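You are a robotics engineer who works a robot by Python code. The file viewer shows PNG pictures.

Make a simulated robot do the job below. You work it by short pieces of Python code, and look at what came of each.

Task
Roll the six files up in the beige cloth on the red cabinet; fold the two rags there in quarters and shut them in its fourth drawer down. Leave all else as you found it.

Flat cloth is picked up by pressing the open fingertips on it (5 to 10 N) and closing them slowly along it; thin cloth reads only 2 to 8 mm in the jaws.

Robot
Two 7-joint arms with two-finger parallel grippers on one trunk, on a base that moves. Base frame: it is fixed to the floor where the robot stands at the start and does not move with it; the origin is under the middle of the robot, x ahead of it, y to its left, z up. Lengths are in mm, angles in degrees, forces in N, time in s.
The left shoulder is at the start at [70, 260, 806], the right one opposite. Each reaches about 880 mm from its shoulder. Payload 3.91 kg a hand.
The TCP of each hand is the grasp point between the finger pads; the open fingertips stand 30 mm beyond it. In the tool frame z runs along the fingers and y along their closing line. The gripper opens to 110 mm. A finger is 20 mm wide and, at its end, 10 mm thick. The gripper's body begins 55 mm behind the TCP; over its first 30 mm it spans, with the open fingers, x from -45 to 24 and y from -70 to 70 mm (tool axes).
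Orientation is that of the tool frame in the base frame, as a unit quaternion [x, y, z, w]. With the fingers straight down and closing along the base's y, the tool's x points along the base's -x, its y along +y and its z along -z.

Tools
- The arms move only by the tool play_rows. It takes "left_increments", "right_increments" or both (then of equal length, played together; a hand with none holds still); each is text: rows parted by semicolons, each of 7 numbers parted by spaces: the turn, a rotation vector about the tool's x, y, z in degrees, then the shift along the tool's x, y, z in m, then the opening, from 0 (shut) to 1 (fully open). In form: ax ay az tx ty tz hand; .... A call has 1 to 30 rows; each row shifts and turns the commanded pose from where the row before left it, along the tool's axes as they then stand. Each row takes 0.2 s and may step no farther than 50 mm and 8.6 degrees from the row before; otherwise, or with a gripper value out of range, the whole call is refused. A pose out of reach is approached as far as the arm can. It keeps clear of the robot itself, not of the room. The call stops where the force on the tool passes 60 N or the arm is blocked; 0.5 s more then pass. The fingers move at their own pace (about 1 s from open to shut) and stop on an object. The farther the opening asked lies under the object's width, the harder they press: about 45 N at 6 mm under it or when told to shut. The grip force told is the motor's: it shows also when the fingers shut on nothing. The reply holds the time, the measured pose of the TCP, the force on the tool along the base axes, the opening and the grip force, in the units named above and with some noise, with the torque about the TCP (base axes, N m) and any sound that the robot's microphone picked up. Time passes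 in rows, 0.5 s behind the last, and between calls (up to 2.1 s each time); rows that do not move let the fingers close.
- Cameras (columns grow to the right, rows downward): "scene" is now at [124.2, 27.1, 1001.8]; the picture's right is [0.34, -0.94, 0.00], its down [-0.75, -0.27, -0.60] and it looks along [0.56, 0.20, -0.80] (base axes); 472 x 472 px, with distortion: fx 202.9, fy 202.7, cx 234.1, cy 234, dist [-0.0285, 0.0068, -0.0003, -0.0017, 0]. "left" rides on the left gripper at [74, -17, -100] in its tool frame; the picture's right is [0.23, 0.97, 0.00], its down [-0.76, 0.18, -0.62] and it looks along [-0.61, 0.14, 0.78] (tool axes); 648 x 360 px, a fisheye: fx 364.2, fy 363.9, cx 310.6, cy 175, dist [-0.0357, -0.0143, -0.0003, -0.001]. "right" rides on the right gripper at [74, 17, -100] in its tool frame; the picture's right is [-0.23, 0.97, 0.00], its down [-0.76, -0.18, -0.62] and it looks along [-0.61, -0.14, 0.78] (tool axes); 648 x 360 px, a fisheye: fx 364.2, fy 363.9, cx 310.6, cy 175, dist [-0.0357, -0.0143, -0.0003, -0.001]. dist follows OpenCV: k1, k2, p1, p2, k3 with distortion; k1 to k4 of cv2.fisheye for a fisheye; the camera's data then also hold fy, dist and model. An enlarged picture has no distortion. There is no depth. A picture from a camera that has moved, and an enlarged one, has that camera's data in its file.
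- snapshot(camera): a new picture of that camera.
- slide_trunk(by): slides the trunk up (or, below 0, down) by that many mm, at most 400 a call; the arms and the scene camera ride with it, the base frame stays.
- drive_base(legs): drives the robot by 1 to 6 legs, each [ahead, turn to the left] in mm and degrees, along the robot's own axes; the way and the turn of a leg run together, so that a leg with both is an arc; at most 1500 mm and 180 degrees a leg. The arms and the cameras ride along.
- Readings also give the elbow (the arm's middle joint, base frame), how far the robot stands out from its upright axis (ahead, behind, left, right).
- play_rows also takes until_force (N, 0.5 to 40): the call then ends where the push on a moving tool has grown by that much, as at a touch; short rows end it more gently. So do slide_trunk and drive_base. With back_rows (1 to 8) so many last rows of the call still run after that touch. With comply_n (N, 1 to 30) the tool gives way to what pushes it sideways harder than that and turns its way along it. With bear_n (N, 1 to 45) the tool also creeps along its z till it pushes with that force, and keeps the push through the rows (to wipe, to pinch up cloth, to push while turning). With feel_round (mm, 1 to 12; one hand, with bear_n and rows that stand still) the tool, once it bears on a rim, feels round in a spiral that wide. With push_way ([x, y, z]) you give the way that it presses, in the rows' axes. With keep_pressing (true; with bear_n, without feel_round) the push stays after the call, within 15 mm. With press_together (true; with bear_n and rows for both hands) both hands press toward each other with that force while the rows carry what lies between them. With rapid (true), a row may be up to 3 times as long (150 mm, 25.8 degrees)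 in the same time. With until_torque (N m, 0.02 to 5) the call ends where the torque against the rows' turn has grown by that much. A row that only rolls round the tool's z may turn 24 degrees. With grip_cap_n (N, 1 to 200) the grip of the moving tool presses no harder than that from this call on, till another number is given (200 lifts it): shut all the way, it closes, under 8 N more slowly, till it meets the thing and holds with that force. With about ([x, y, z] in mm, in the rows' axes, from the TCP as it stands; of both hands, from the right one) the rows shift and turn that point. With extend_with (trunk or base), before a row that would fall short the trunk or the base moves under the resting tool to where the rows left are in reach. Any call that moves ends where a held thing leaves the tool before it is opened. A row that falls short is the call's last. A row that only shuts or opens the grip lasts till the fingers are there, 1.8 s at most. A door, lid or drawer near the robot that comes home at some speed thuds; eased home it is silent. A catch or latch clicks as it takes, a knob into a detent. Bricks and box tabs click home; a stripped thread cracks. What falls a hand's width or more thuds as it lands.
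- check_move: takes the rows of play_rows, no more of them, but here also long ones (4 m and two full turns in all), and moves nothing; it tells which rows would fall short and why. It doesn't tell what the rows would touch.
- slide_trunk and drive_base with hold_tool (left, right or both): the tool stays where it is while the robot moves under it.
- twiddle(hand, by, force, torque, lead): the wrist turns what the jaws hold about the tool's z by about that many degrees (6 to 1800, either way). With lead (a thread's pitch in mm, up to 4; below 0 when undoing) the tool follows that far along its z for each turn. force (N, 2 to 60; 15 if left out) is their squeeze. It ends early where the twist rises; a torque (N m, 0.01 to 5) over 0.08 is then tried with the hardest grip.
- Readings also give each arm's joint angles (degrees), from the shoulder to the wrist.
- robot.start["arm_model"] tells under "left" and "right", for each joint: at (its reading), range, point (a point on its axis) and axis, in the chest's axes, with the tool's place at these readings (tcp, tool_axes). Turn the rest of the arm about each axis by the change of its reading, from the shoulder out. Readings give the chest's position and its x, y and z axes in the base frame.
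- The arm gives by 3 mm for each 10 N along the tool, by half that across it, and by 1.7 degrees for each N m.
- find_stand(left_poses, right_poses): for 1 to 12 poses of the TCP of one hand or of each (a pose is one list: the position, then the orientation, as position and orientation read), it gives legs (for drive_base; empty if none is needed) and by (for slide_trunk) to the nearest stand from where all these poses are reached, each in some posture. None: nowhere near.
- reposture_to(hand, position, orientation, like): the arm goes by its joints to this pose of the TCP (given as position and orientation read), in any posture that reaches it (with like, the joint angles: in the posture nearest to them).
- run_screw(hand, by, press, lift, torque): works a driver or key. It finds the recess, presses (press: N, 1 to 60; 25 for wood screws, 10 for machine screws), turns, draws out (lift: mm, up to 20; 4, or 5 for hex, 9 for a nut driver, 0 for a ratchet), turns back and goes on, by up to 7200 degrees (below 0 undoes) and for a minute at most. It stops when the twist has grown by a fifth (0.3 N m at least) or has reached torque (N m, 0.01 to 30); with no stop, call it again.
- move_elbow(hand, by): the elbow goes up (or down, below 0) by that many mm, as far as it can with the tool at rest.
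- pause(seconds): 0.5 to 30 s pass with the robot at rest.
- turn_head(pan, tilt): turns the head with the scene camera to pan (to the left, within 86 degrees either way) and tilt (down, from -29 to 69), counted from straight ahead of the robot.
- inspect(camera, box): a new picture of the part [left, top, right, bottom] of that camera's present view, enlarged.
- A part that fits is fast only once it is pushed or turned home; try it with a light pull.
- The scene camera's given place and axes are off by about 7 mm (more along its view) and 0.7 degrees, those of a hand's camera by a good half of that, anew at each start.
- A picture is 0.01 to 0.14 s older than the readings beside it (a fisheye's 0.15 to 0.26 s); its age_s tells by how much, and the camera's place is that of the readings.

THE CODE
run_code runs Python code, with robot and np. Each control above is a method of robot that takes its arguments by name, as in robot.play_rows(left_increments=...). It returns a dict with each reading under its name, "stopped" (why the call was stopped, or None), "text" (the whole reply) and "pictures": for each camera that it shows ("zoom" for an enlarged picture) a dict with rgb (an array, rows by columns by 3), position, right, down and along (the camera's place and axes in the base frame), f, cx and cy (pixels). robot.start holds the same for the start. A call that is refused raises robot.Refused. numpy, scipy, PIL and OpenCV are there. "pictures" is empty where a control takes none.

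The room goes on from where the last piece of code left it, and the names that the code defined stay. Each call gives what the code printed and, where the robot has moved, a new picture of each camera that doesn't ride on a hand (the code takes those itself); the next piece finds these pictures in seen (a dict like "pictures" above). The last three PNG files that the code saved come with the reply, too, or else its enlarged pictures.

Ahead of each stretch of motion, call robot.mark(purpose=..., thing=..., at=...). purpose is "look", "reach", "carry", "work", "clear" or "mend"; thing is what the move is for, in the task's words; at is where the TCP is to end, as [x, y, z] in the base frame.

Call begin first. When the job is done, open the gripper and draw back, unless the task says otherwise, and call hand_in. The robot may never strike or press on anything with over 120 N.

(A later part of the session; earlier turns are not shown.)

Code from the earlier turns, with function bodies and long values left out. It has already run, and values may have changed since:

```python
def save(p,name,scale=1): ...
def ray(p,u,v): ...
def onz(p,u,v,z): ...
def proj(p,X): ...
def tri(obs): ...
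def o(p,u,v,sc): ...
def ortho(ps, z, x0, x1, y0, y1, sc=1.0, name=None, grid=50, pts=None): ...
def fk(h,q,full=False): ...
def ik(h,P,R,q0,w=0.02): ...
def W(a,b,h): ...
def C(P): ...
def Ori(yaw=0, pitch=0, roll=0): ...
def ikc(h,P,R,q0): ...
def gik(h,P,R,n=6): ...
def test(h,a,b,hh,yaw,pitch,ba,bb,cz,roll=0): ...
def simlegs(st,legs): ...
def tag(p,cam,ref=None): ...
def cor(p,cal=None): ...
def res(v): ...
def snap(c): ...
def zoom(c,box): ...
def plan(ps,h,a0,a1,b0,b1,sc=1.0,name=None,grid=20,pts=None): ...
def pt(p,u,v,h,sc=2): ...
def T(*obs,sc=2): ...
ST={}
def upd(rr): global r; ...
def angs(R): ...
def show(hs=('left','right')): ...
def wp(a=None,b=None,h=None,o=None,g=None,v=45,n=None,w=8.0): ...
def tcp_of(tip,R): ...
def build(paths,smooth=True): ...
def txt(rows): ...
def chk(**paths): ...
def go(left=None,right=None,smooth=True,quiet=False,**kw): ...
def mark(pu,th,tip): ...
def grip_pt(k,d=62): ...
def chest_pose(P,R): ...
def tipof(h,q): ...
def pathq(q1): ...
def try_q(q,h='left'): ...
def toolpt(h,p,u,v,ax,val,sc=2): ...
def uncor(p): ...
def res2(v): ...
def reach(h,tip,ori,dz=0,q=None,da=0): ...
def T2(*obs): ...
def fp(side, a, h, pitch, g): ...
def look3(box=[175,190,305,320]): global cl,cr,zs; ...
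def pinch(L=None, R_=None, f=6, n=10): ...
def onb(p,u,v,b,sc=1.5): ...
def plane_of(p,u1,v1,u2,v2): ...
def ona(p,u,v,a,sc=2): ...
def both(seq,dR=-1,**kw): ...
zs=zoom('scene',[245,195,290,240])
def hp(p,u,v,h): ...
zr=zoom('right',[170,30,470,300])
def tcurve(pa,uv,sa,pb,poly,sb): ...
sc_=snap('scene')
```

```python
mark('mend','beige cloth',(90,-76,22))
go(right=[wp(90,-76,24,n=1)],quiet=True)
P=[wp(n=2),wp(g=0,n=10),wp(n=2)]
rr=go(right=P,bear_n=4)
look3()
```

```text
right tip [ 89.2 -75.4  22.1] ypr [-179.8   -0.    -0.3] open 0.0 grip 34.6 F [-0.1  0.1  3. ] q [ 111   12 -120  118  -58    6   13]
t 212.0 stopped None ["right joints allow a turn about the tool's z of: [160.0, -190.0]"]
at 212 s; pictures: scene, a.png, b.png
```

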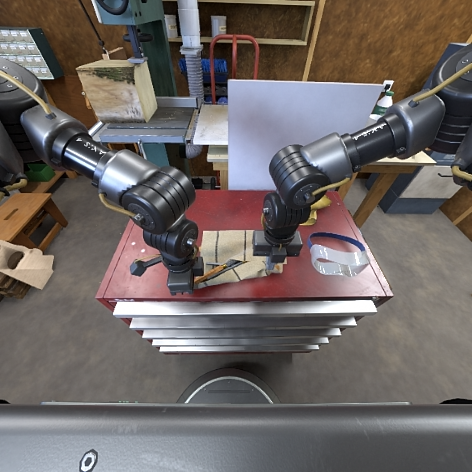

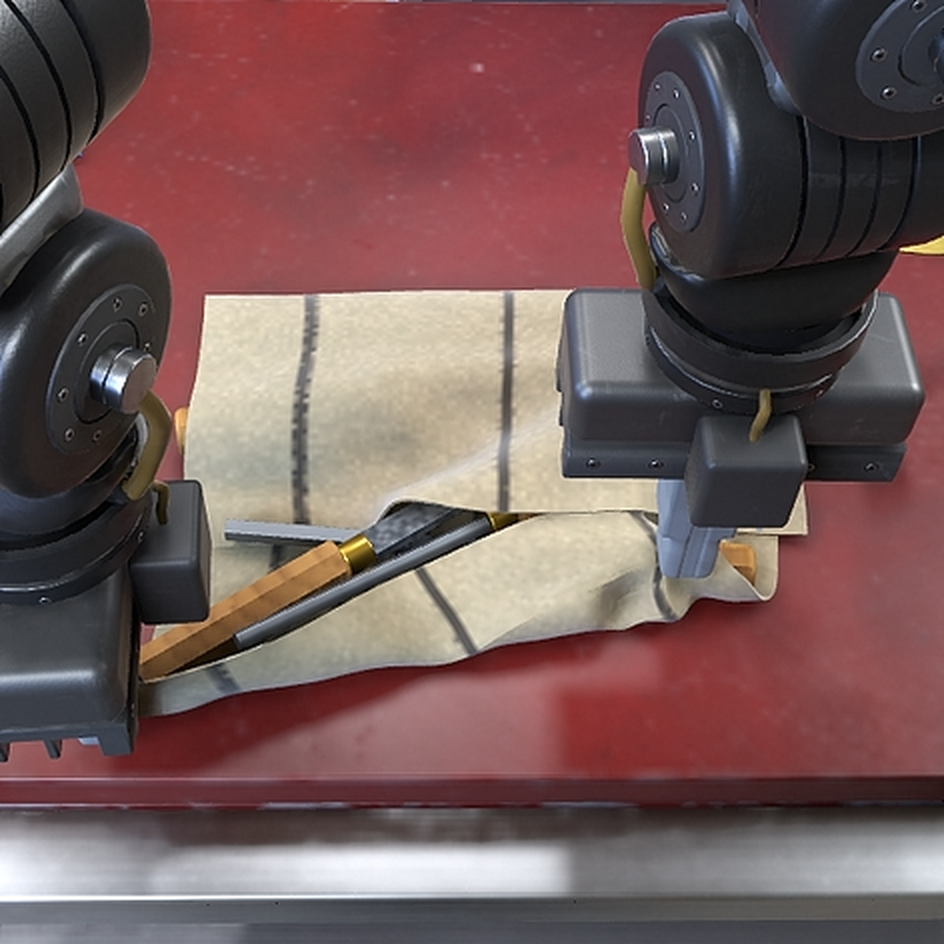

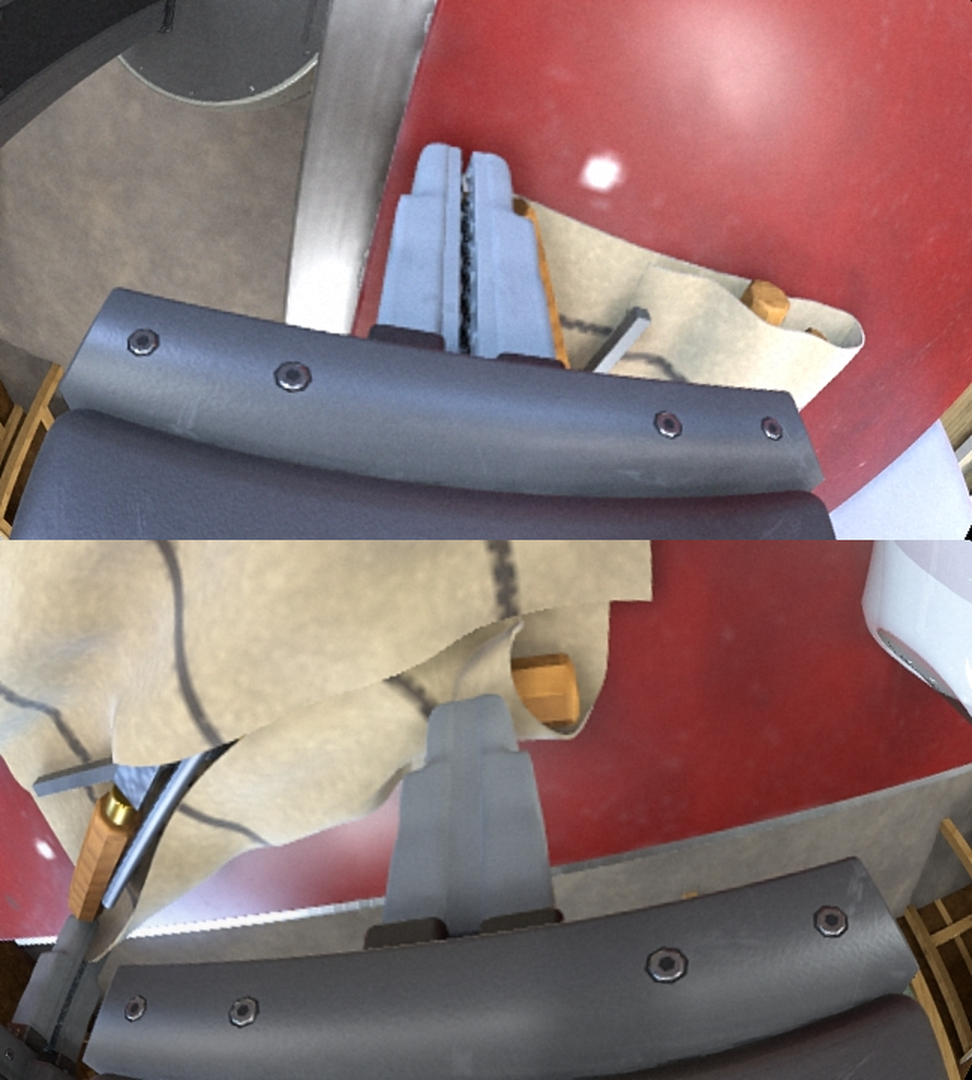

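```python
z1=zoom('right',[250,10,450,160]); save(z1,'a.png',1.5)
z2=zoom('scene',[250,245,295,285]); save(z2,'b.png',2)
print(z1['rgb'].shape,z2['rgb'].shape)
```

```text
(648, 648, 3) (472, 472, 3)
at 212 s; pictures: a.png, b.png
```

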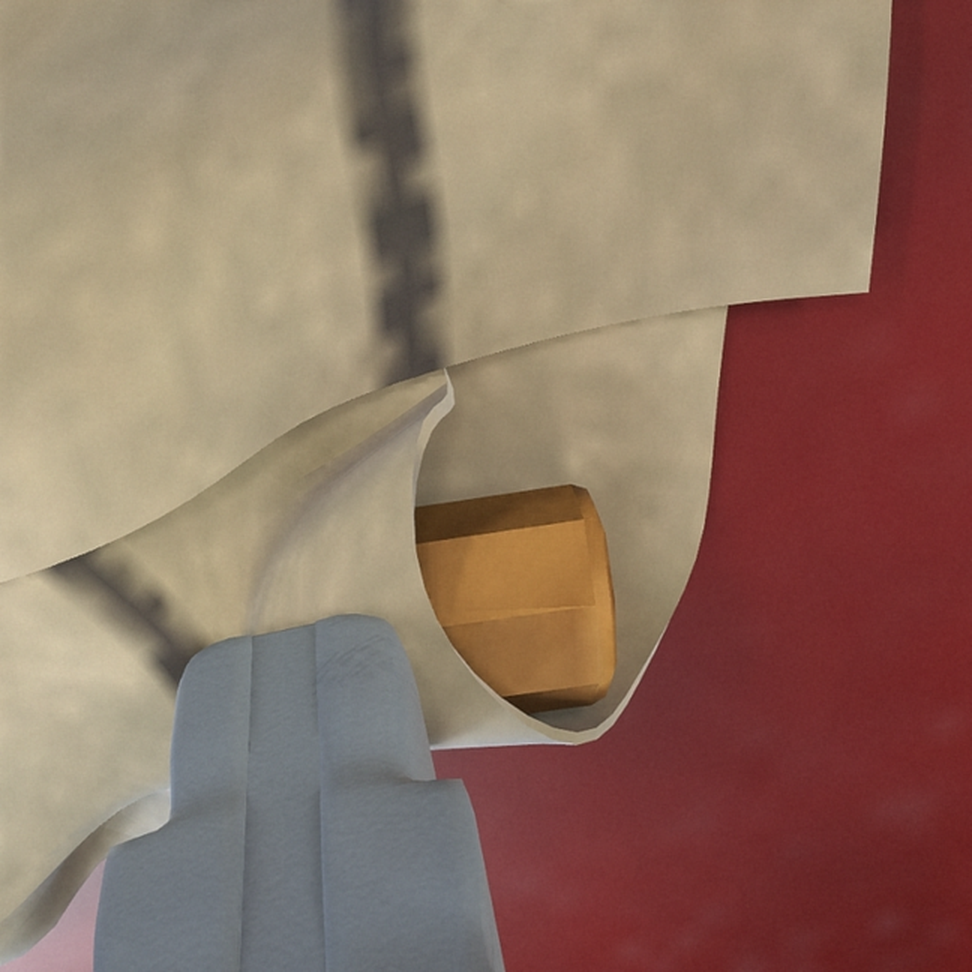

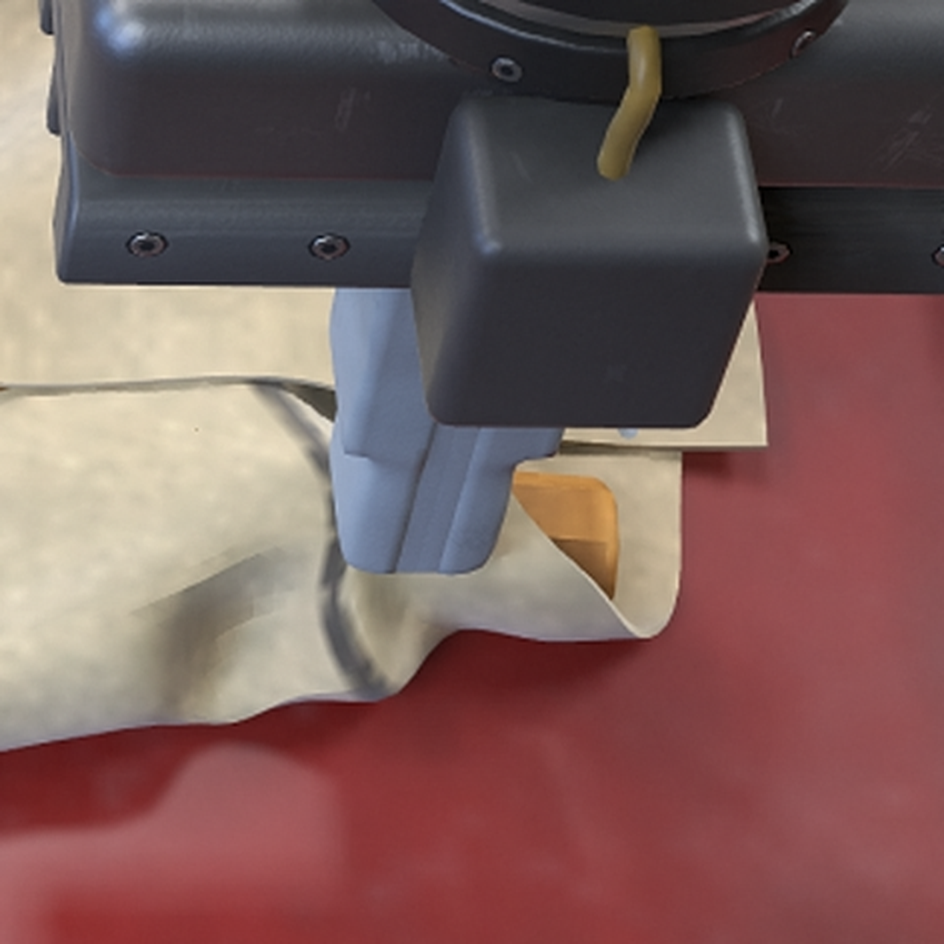

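```python
z1=zoom('right',[0,60,230,290]); save(z1,'a.png',1.5)
z2=zoom('scene',[190,245,260,295]); save(z2,'b.png',2)
z3=zoom('left',[290,90,590,290]); save(z3,'c.png',1.5)
```

```text
at 212 s; pictures: a.png, b.png, c.png
```

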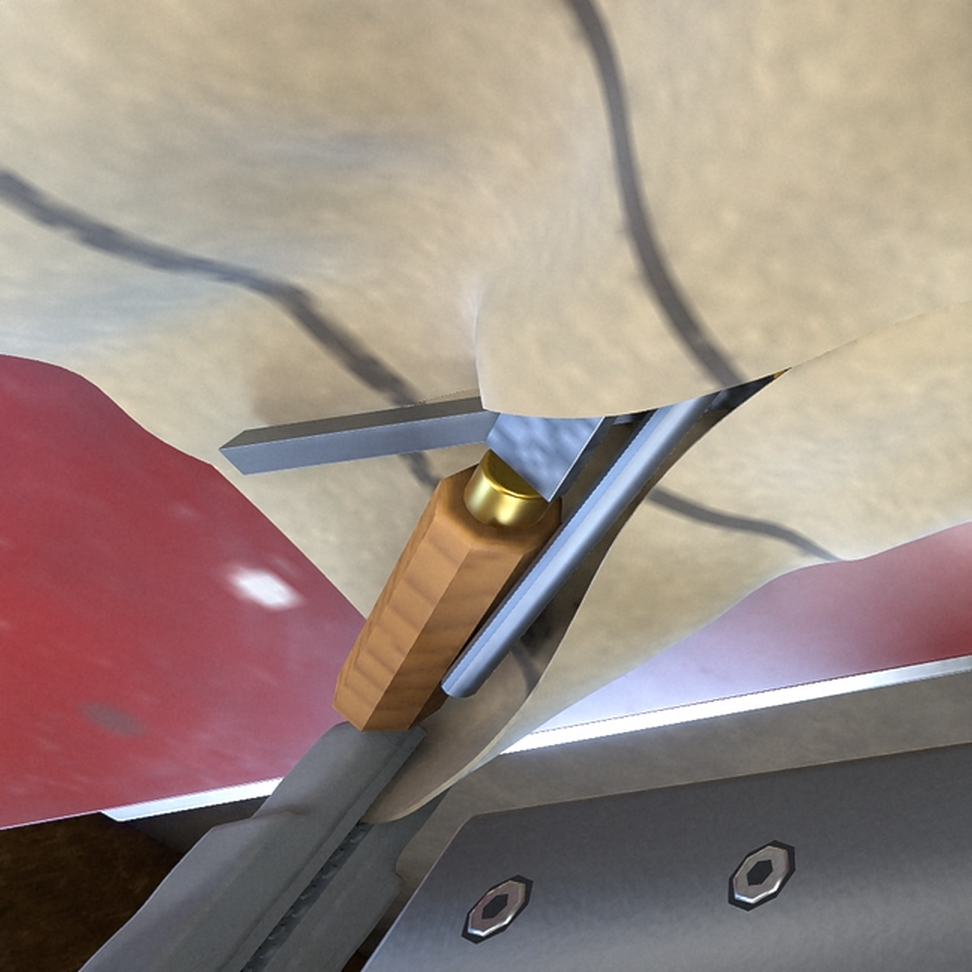

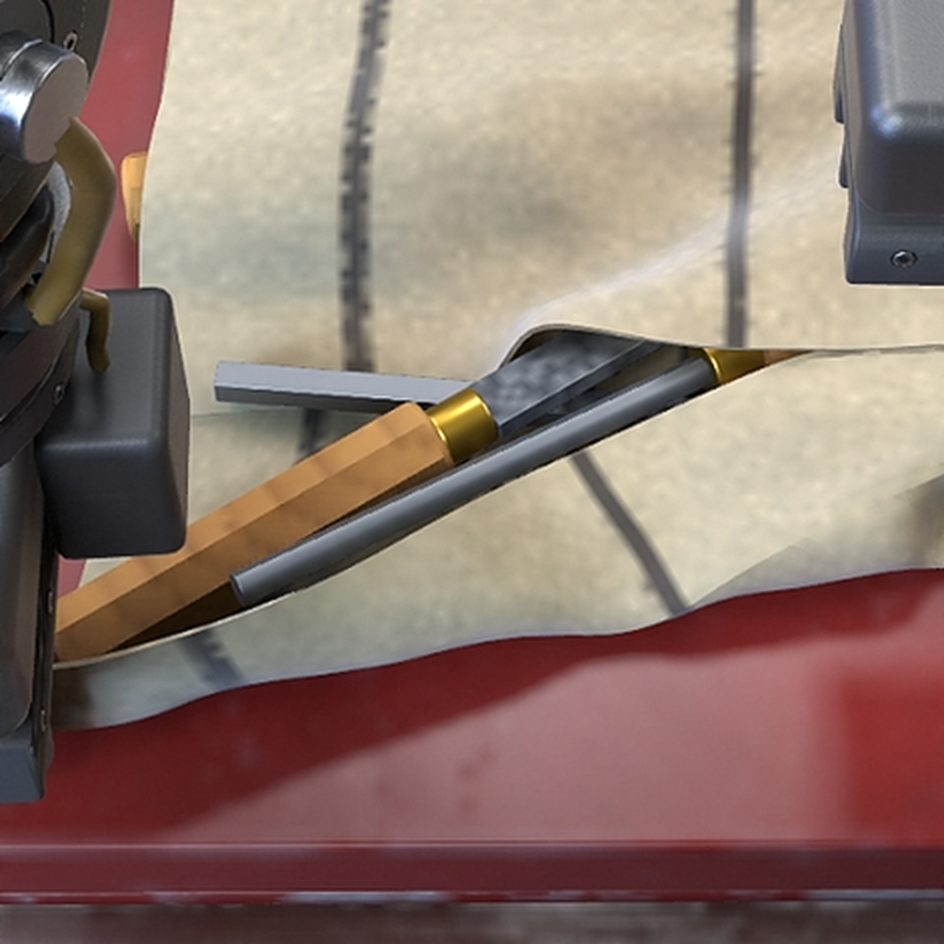

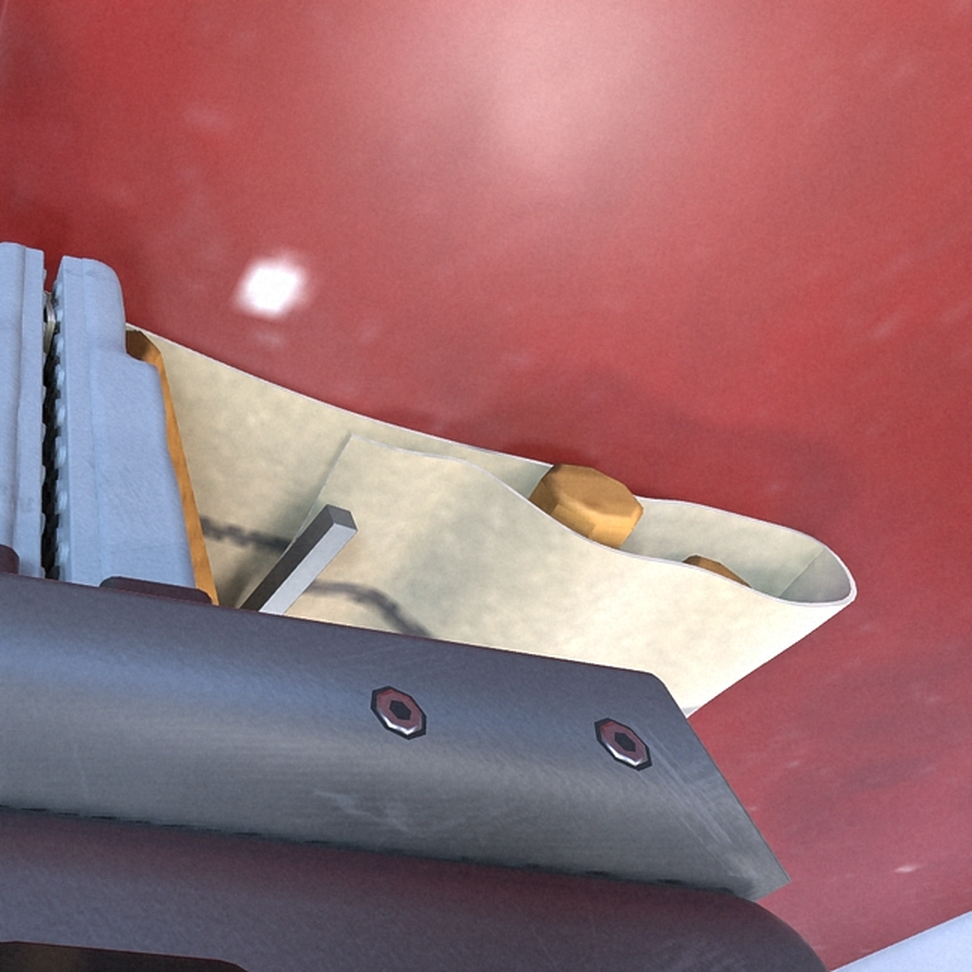

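```python
for nm,p1,p2 in [('near edge stripe',(652,490),(577,455)),('round tip',(455,688),(238,587)),('sq tip',(232,453),(218,380)),('rasp corner',(550,500),(500,437)),('far flap stripe',(733,385),(737,347)),('foot',(830,558),(683,610)),('near edge stripe L',(535,685),(205,635))]:
    print(nm,T2((z1,*p1,1.5),(z2,*p2,2)))
poly=[(790,370),(745,405),(700,440),(652,490),(600,560),(570,630),(535,690),(490,755),(420,810)]
for uv in [(300,590),(400,540),(500,490),(650,420),(750,375),(810,352)]:
    print(uv,tcurve(z2,uv,2,z1,poly,1.5))
print(T2((z3,340,520,1.5),(z2,218,380,2)))
```

```text
near edge stripe ([83.1, 27.8, 16.4], [0.4, 0.4])
round tip ([48.1, 94.4, 22.7], [0.2, 0.2])
sq tip ([104.5, 105.5, 9.2], [0.2, 0.2])
rasp corner ([86.3, 44.5, 18.6], [0.4, 0.4])
far flap stripe ([104.6, -5.3, 25.5], [0.3, 0.3])
foot ([53.2, 7.2, 9.0], [1.5, 1.5])
near edge stripe L ([37.6, 96.7, 13.7], [6.0, 6.0])
(300, 590) ([41.4, 81.0, 35.1], np.float64(0.0))
(400, 540) ([54.7, 62.6, 31.1], np.float64(0.0))
(500, 490) ([71.9, 43.7, 21.5], np.float64(0.0))
(650, 420) ([91.1, 13.0, 18.1], np.float64(0.0))
(750, 375) ([100.8, -8.0, 21.0], np.float64(0.0))
(810, 352) ([104.6, -18.5, 26.8], np.float64(2.2))
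([105.2, 105.6, 8.7], [0.5, 0.5])
at 212 s; pictures: none, as the robot has not moved
```

```python
mark('mend','beige cloth',(42,-88,4))
rr=go(right=[wp(45,-86,None,n=20),wp(n=3)],smooth=False,bear_n=3.5)
look3()
```

```text
right tip [ 45.9 -85.8   5. ] ypr [-179.8   -0.    -0.3] open 0.0 grip 34.4 F [-0.   0.5  0.2] q [ 109   12 -120  127  -58    0   21]
t 216.9 stopped None ["right joints allow a turn about the tool's z of: [150.0, -190.0]"]
at 217 s; pictures: scene, a.png, b.png
```

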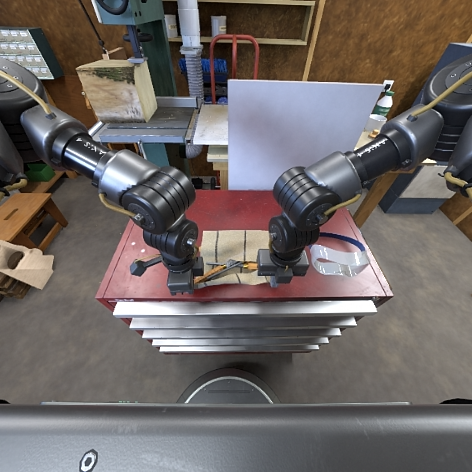

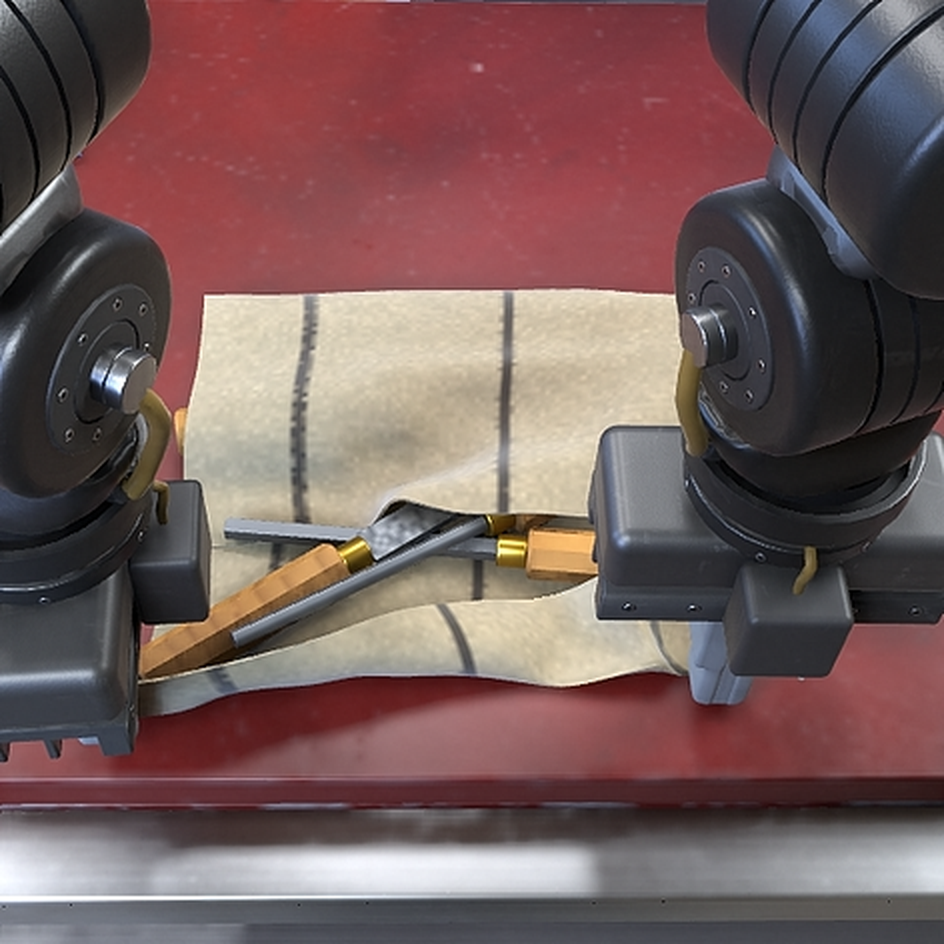

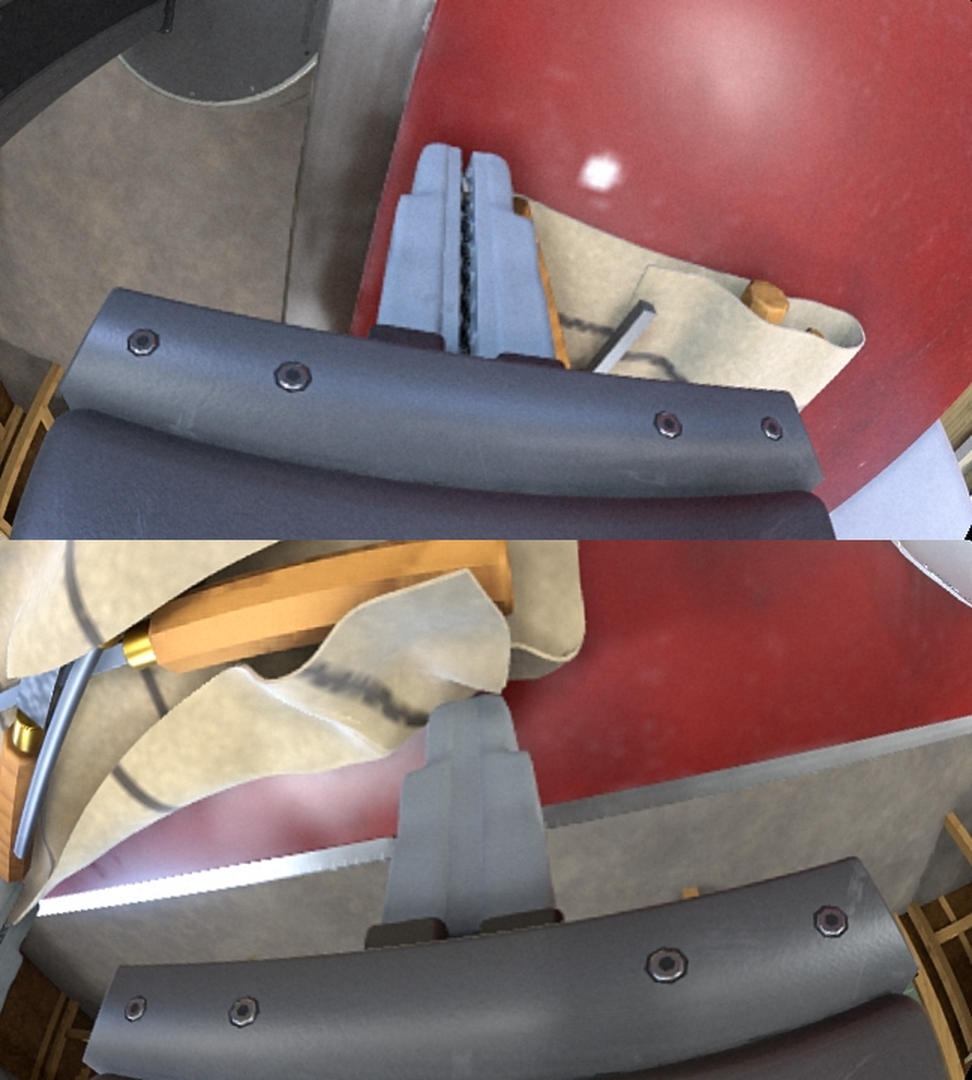

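```python
z1=zoom('right',[30,0,400,220]); save(z1,'a.png',1.5)
z2=zoom('scene',[220,245,290,295]); save(z2,'b.png',2)
```

```text
at 217 s; pictures: a.png, b.png
```

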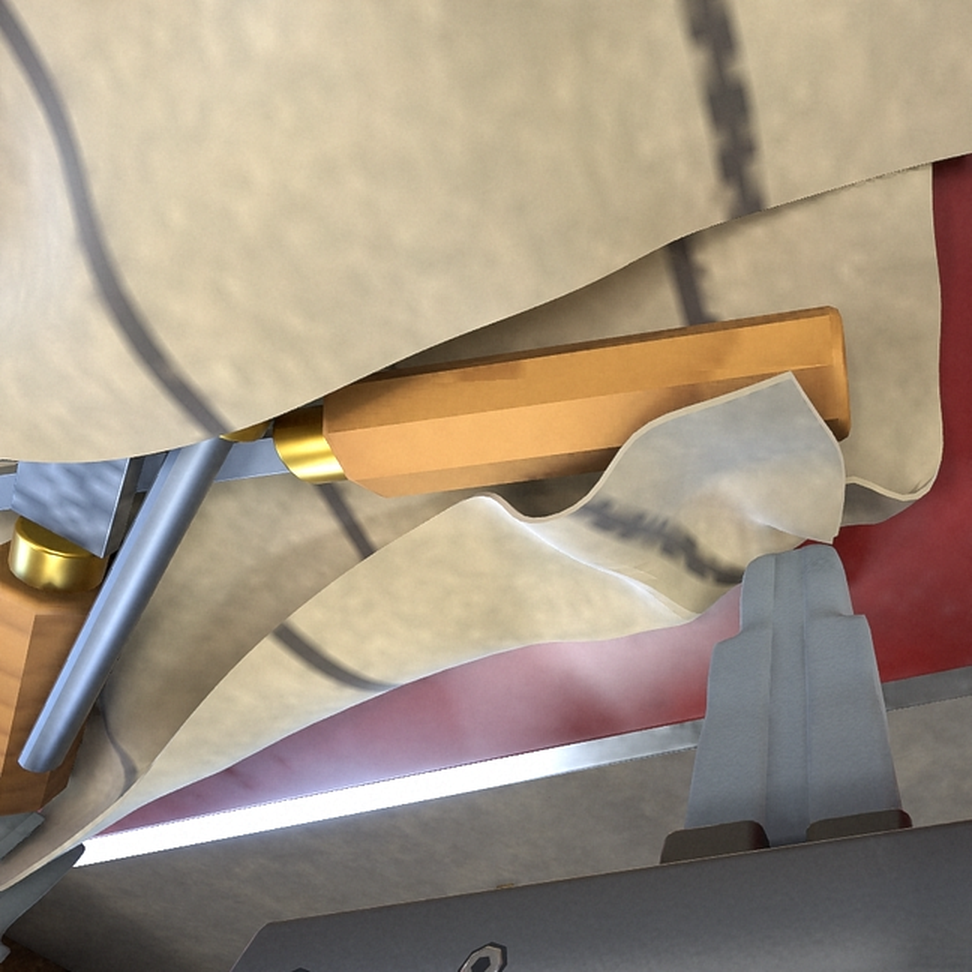

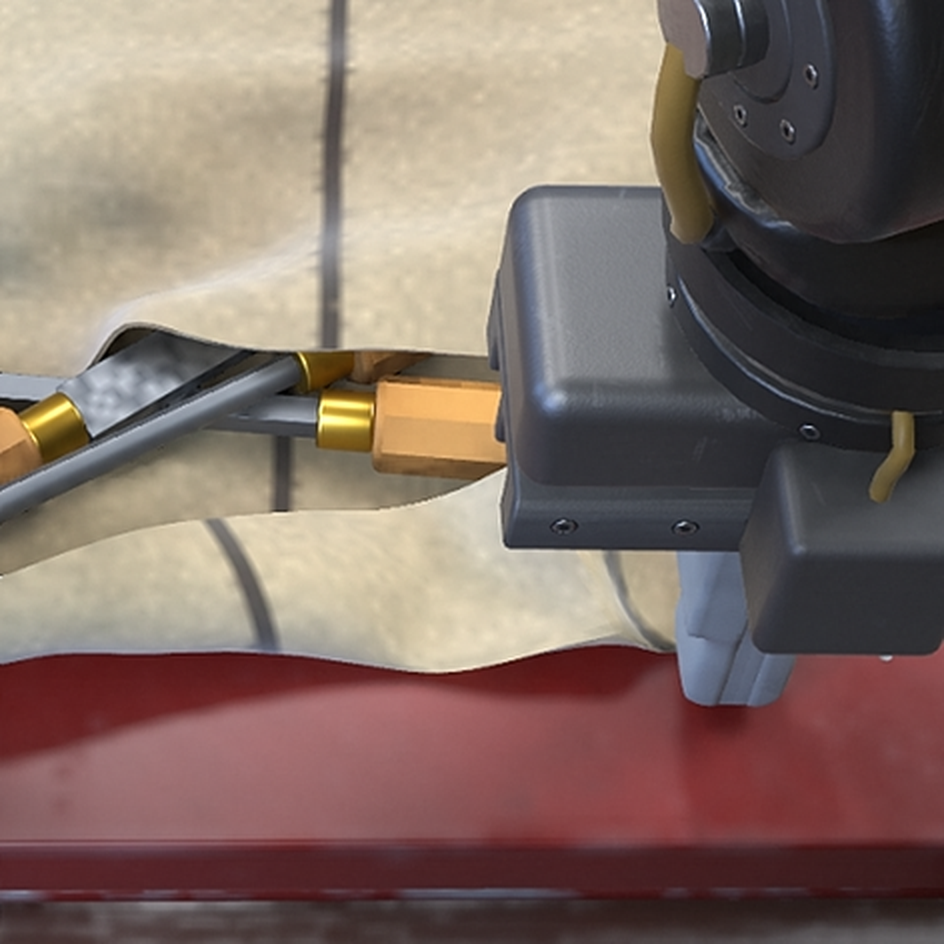

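```python
print('stripe',T2((z1,280,627,1.5),(z2,213,520,2)))
poly=[(170,740),(230,670),(280,627),(350,570),(420,525),(485,495),(530,520),(580,505),(630,440),(700,405),(790,373)]
for uv in [(100,533),(300,510),(380,507),(450,492),(500,470)]:
    print(uv,tcurve(z2,uv,2,z1,poly,1.5))
print('sq ferrule', T2((z1,335,440,1.5),(z2,376,420,2)))
for h in (15,20,25,30):
    print(h,'corner',pt(z1,790,373,h,1.5).round(0),'ridge',pt(z1,485,495,h,1.5).round(0),'butt top',pt(z1,838,345,h,1.5).round(0),'mid',pt(z1,630,440,h,1.5).round(0))
poly=[(0,462),(100,458),(215,435),(330,392),(450,340),(560,297),(680,238),(745,212),(930,160)]
for uv in [(135,325),(200,340),(330,350),(400,352),(480,355)]:
    print('flap',uv,tcurve(z2,uv,2,z1,poly,1.5))
```

```text
stripe ([68.1, 18.8, 15.5], [0.7, 0.7])
(100, 533) ([56.4, 41.9, 31.4], np.float64(0.1))
(300, 510) ([73.8, 1.2, 11.4], np.float64(0.0))
(380, 507) ([78.2, -16.0, 5.5], np.float64(0.1))
(450, 492) ([81.1, -30.5, 7.6], np.float64(0.1))
(500, 470) ([81.2, -40.2, 16.7], np.float64(0.0))
sq ferrule ([97.0, -14.7, 10.9], [1.0, 1.0])
15 corner [ 91. -94.  15.] ridge [ 84. -37.  15.] butt top [  93. -102.   15.] mid [ 87. -65.  15.]
20 corner [ 92. -94.  20.] ridge [ 85. -39.  20.] butt top [  95. -102.   20.] mid [ 88. -67.  20.]
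25 corner [ 94. -95.  25.] ridge [ 87. -42.  25.] butt top [  96. -102.   25.] mid [ 90. -68.  25.]
30 corner [ 95. -95.  30.] ridge [ 88. -45.  30.] butt top [  97. -102.   30.] mid [ 91. -70.  30.]
flap (135, 325) ([110.0, 35.6, 21.5], np.float64(1.8))
flap (200, 340) ([107.3, 22.5, 23.4], np.float64(0.0))
flap (330, 350) ([104.9, -5.0, 24.0], np.float64(0.0))
flap (400, 352) ([105.8, -19.9, 22.4], np.float64(0.1))
flap (480, 355) ([107.3, -37.2, 19.6], np.float64(0.0))
at 217 s; pictures: none, as the robot has not moved
```

```python
mark('mend','beige cloth',(30,-116,4))
go(right=[wp(48,-86,27,v=14),wp(74,-85,27,v=16),wp(74,-85,6,v=8)],quiet=True)
rr=go(right=[wp(n=2),wp(34,-112,None,n=14),wp(n=1)],smooth=False,bear_n=2.5)
look3()
```

```text
right tip [  33.5 -111.7    3.6] ypr [-179.8    0.1   -0.2] open 0.0 grip 34.9 F [0.2 1.7 1.2] q [ 108   16 -121  132  -60   -3   21]
t 222.5 stopped None ["right joints allow a turn about the tool's z of: [150.0, -190.0]"]
at 223 s; pictures: scene, a.png, b.png
```

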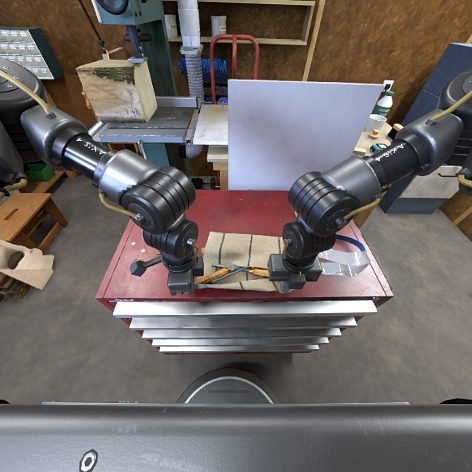

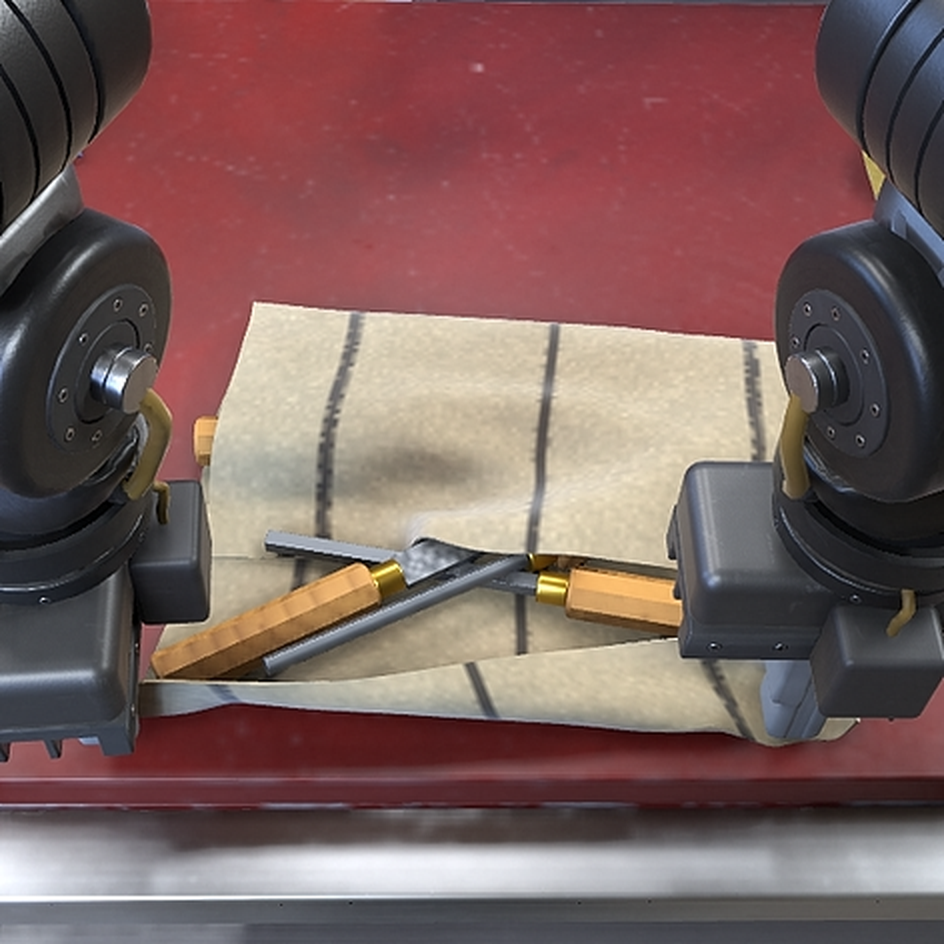

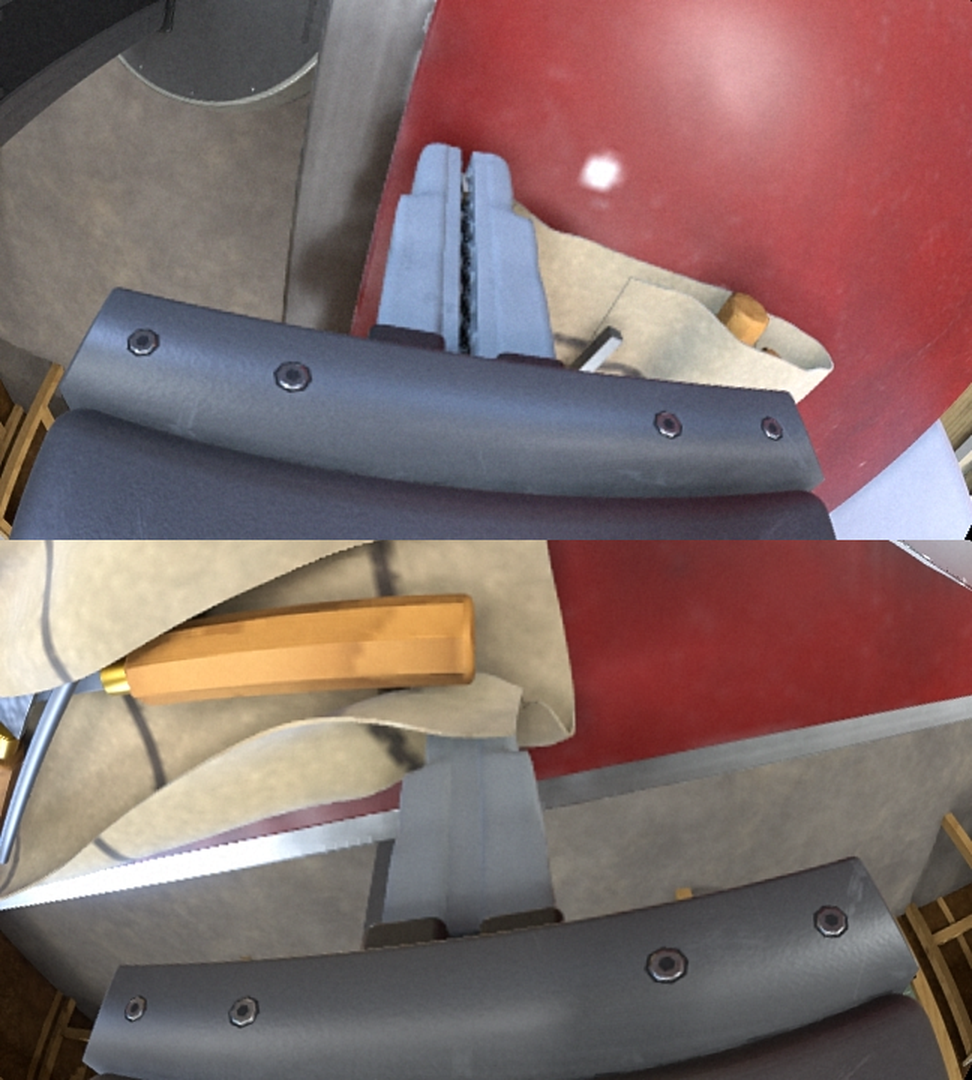

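```python
z1=zoom('right',[170,10,430,200]); save(z1,'a.png',1.5)
z2=zoom('scene',[240,250,305,305]); save(z2,'b.png',2)
```

```text
at 223 s; pictures: a.png, b.png
```

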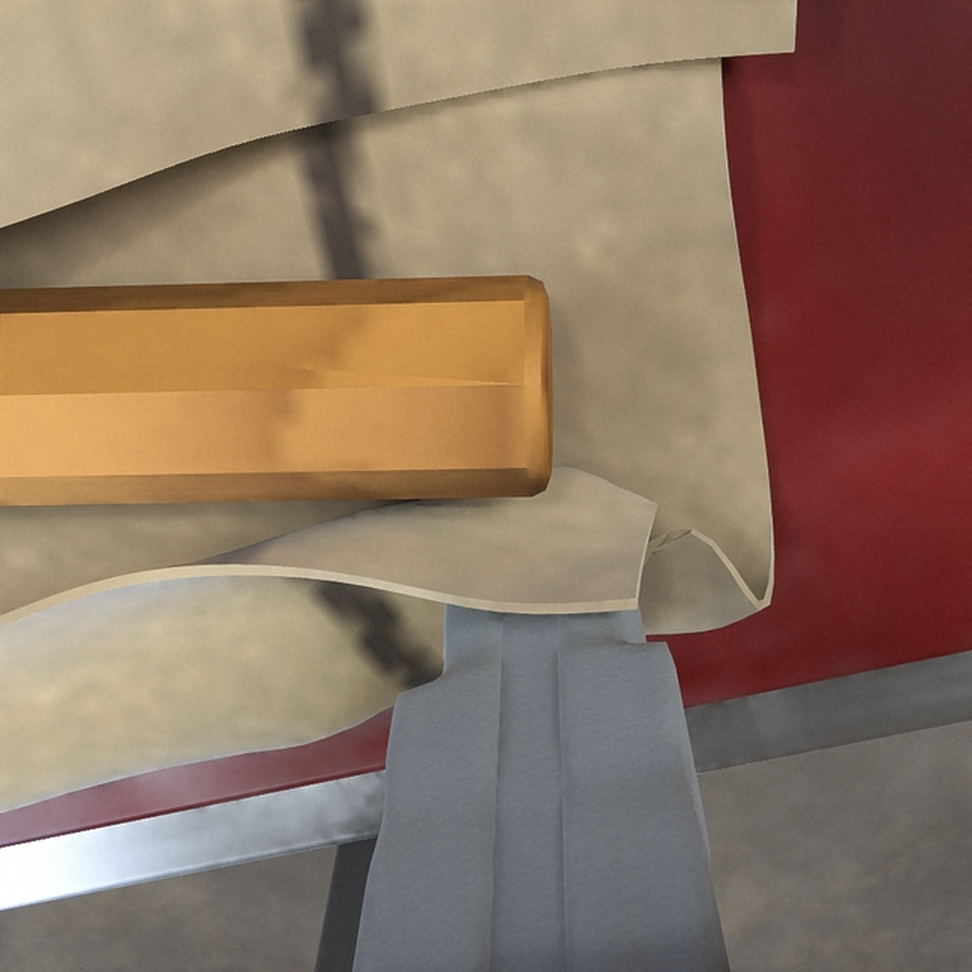

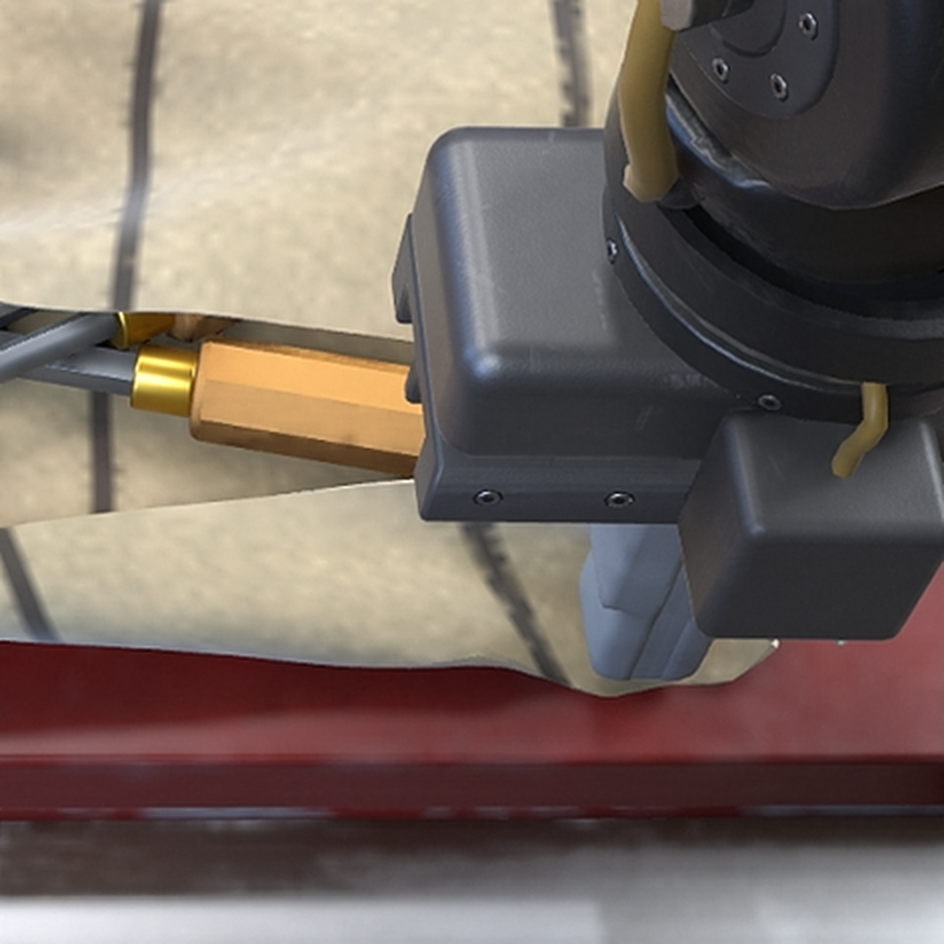

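```python
mark('mend','beige cloth',(38,-108,34))
rr=go(right=[wp(32,-111,30,v=14),wp(38,-108,38,o=(85,0),g=30,w=14)])
z1=zoom('right',[200,20,460,220]); save(z1,'a.png',1.5)
z2=zoom('scene',[240,250,305,305]); save(z2,'b.png',2)
```

```text
right tip [  37.6 -108.6   37.1] ypr [84.6 -0.3 -0.1] open 29.8 grip 0.0 F [-0.5  0.4 -0.4] q [ 113   17 -118  132  -60    3  117]
t 224.8 stopped None ["right joints allow a turn about the tool's z of: [50.0, -280.0]"]
at 225 s; pictures: scene, a.png, b.png
```

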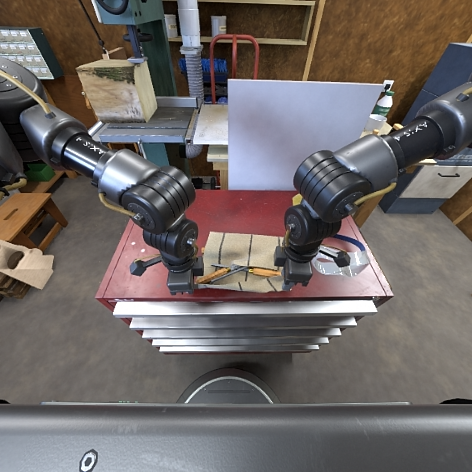

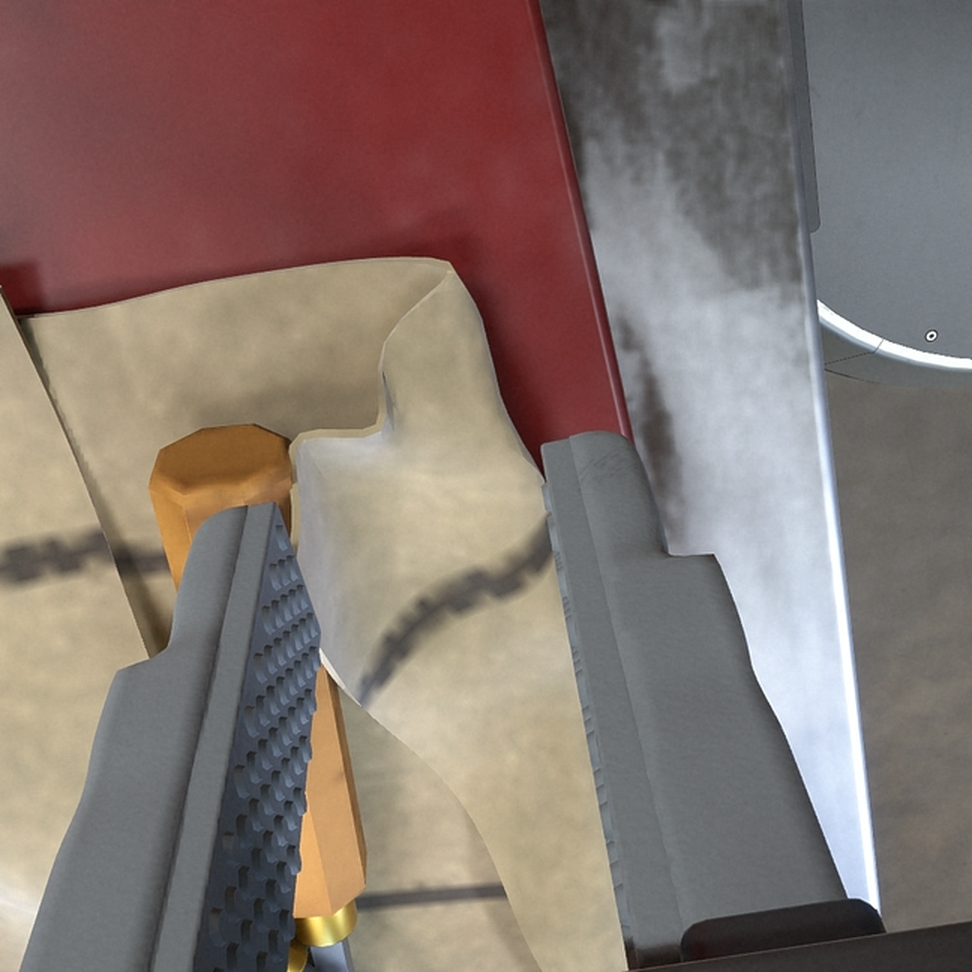

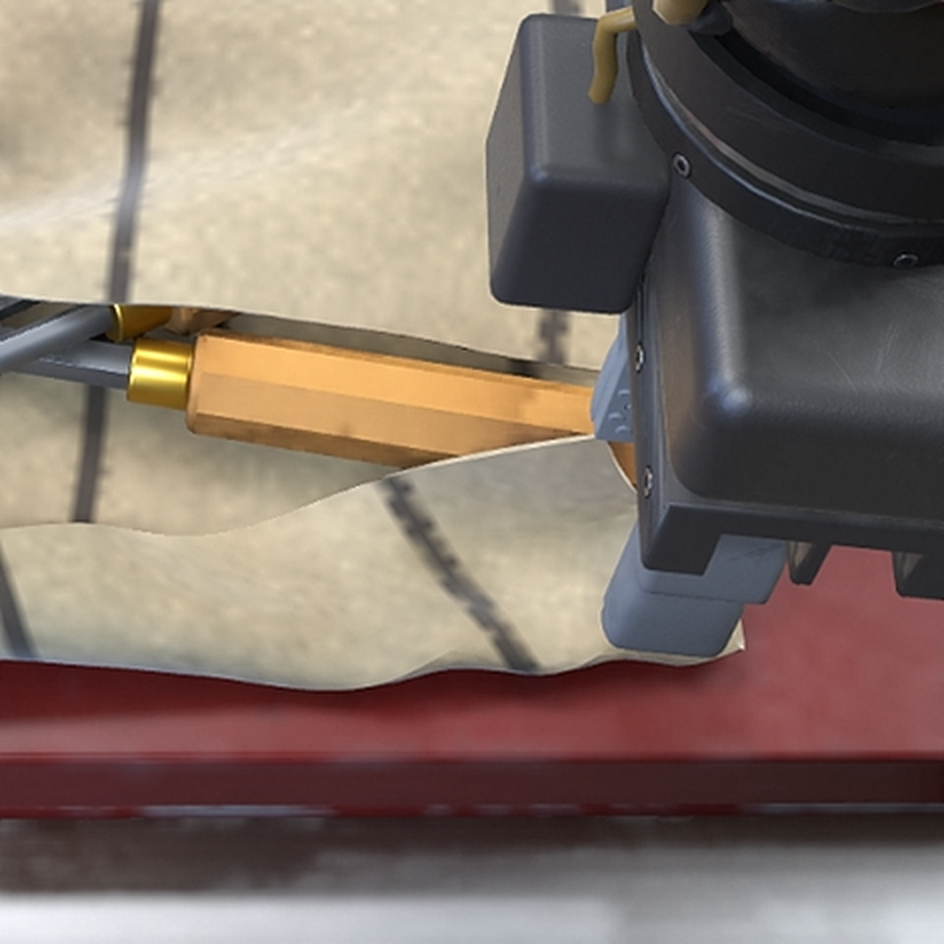

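```python
print('stripe',T2((z1,360,703,1.5),(z2,393,477,2)))
print('corner',T2((z1,297,440,1.5),(z2,605,435,2)))
poly=[(297,440),(297,540),(320,650),(360,703),(420,760),(470,810),(505,890),(540,970)]
for uv in [(190,535),(300,507),(450,460),(520,445),(590,436)]:
    print(uv,tcurve(z2,uv,2,z1,poly,1.5))
for h in (20,23,26):
    print(h,'butt top',pt(z1,230,485,h,1.5).round(0),'corner',pt(z1,297,440,h,1.5).round(0), 'handle top z2',pt(z2,500,395,h,2).round(0),pt(z2,220,358,h-3,2).round(0))
print('fold', pt(z1,450,265,3,1.5).round(0),pt(z1,500,400,3,1.5).round(0),'edge',pt(z1,600,300,0,1.5).round(0),'flapcorner',pt(z1,3,288,12,1.5).round(0),'base side',pt(z1,25,318,1,1.5).round(0))
```

```text
stripe ([60.3, -67.1, 9.3], [0.2, 0.2])
corner ([59.7, -110.3, 12.4], [8.1, 8.1])
(190, 535) ([85.0, -36.1, -64.8], np.float64(0.1))
(300, 507) ([48.9, -47.5, 17.9], np.float64(0.0))
(450, 460) ([40.1, -69.0, 52.9], np.float64(0.0))
(520, 445) ([37.8, -79.3, 62.9], np.float64(0.0))
(590, 436) ([44.9, -94.1, 53.8], np.float64(0.0))
20 butt top [  61. -115.   20.] corner [  50. -118.   20.] handle top z2 [ 72. -87.  20.] [ 81. -34.  17.]
23 butt top [  60. -116.   23.] corner [  49. -119.   23.] handle top z2 [ 70. -86.  23.] [ 79. -34.  20.]
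26 butt top [  59. -118.   26.] corner [  49. -121.   26.] handle top z2 [ 69. -86.  26.] [ 77. -34.  23.]
fold [  26. -127.    3.] [  25. -107.    3.] edge [   9. -115.    0.] flapcorner [  79. -145.   12.] base side [  83. -138.    1.]
at 225 s; pictures: none, as the robot has not moved
```

```python
for a_ in (48,52,56,60):
    print(a_, [C(ona(z2,(u+.5)/2-.5,(v+.5)/2-.5,a_)).round(0).tolist() if True else 0 for u,v in [(605,435),(520,445)]] ) if False else None
mark('mend','beige cloth',(42,-97,12))
rr=go(right=[wp(47,-99,36,o=(80,0),n=2),wp(47,-99,24,n=2),wp(31,-97,23.5,n=3),wp(30,-97,13,n=2)],smooth=False)
z1=zoom('right',[200,20,460,220]); save(z1,'a.png',1.5)
z2=zoom('scene',[240,250,305,305]); save(z2,'b.png',2)
```

```text
right tip [ 29.6 -96.8  12.8] ypr [80.5 -0.2  0. ] open 29.8 grip 0.1 F [-0.3  0.3 -0.2] q [ 109   14 -119  132  -60   -1  123]
t 227.0 stopped None ["right joints allow a turn about the tool's z of: [40.0, -290.0]"]
at 227 s; pictures: scene, a.png, b.png
```

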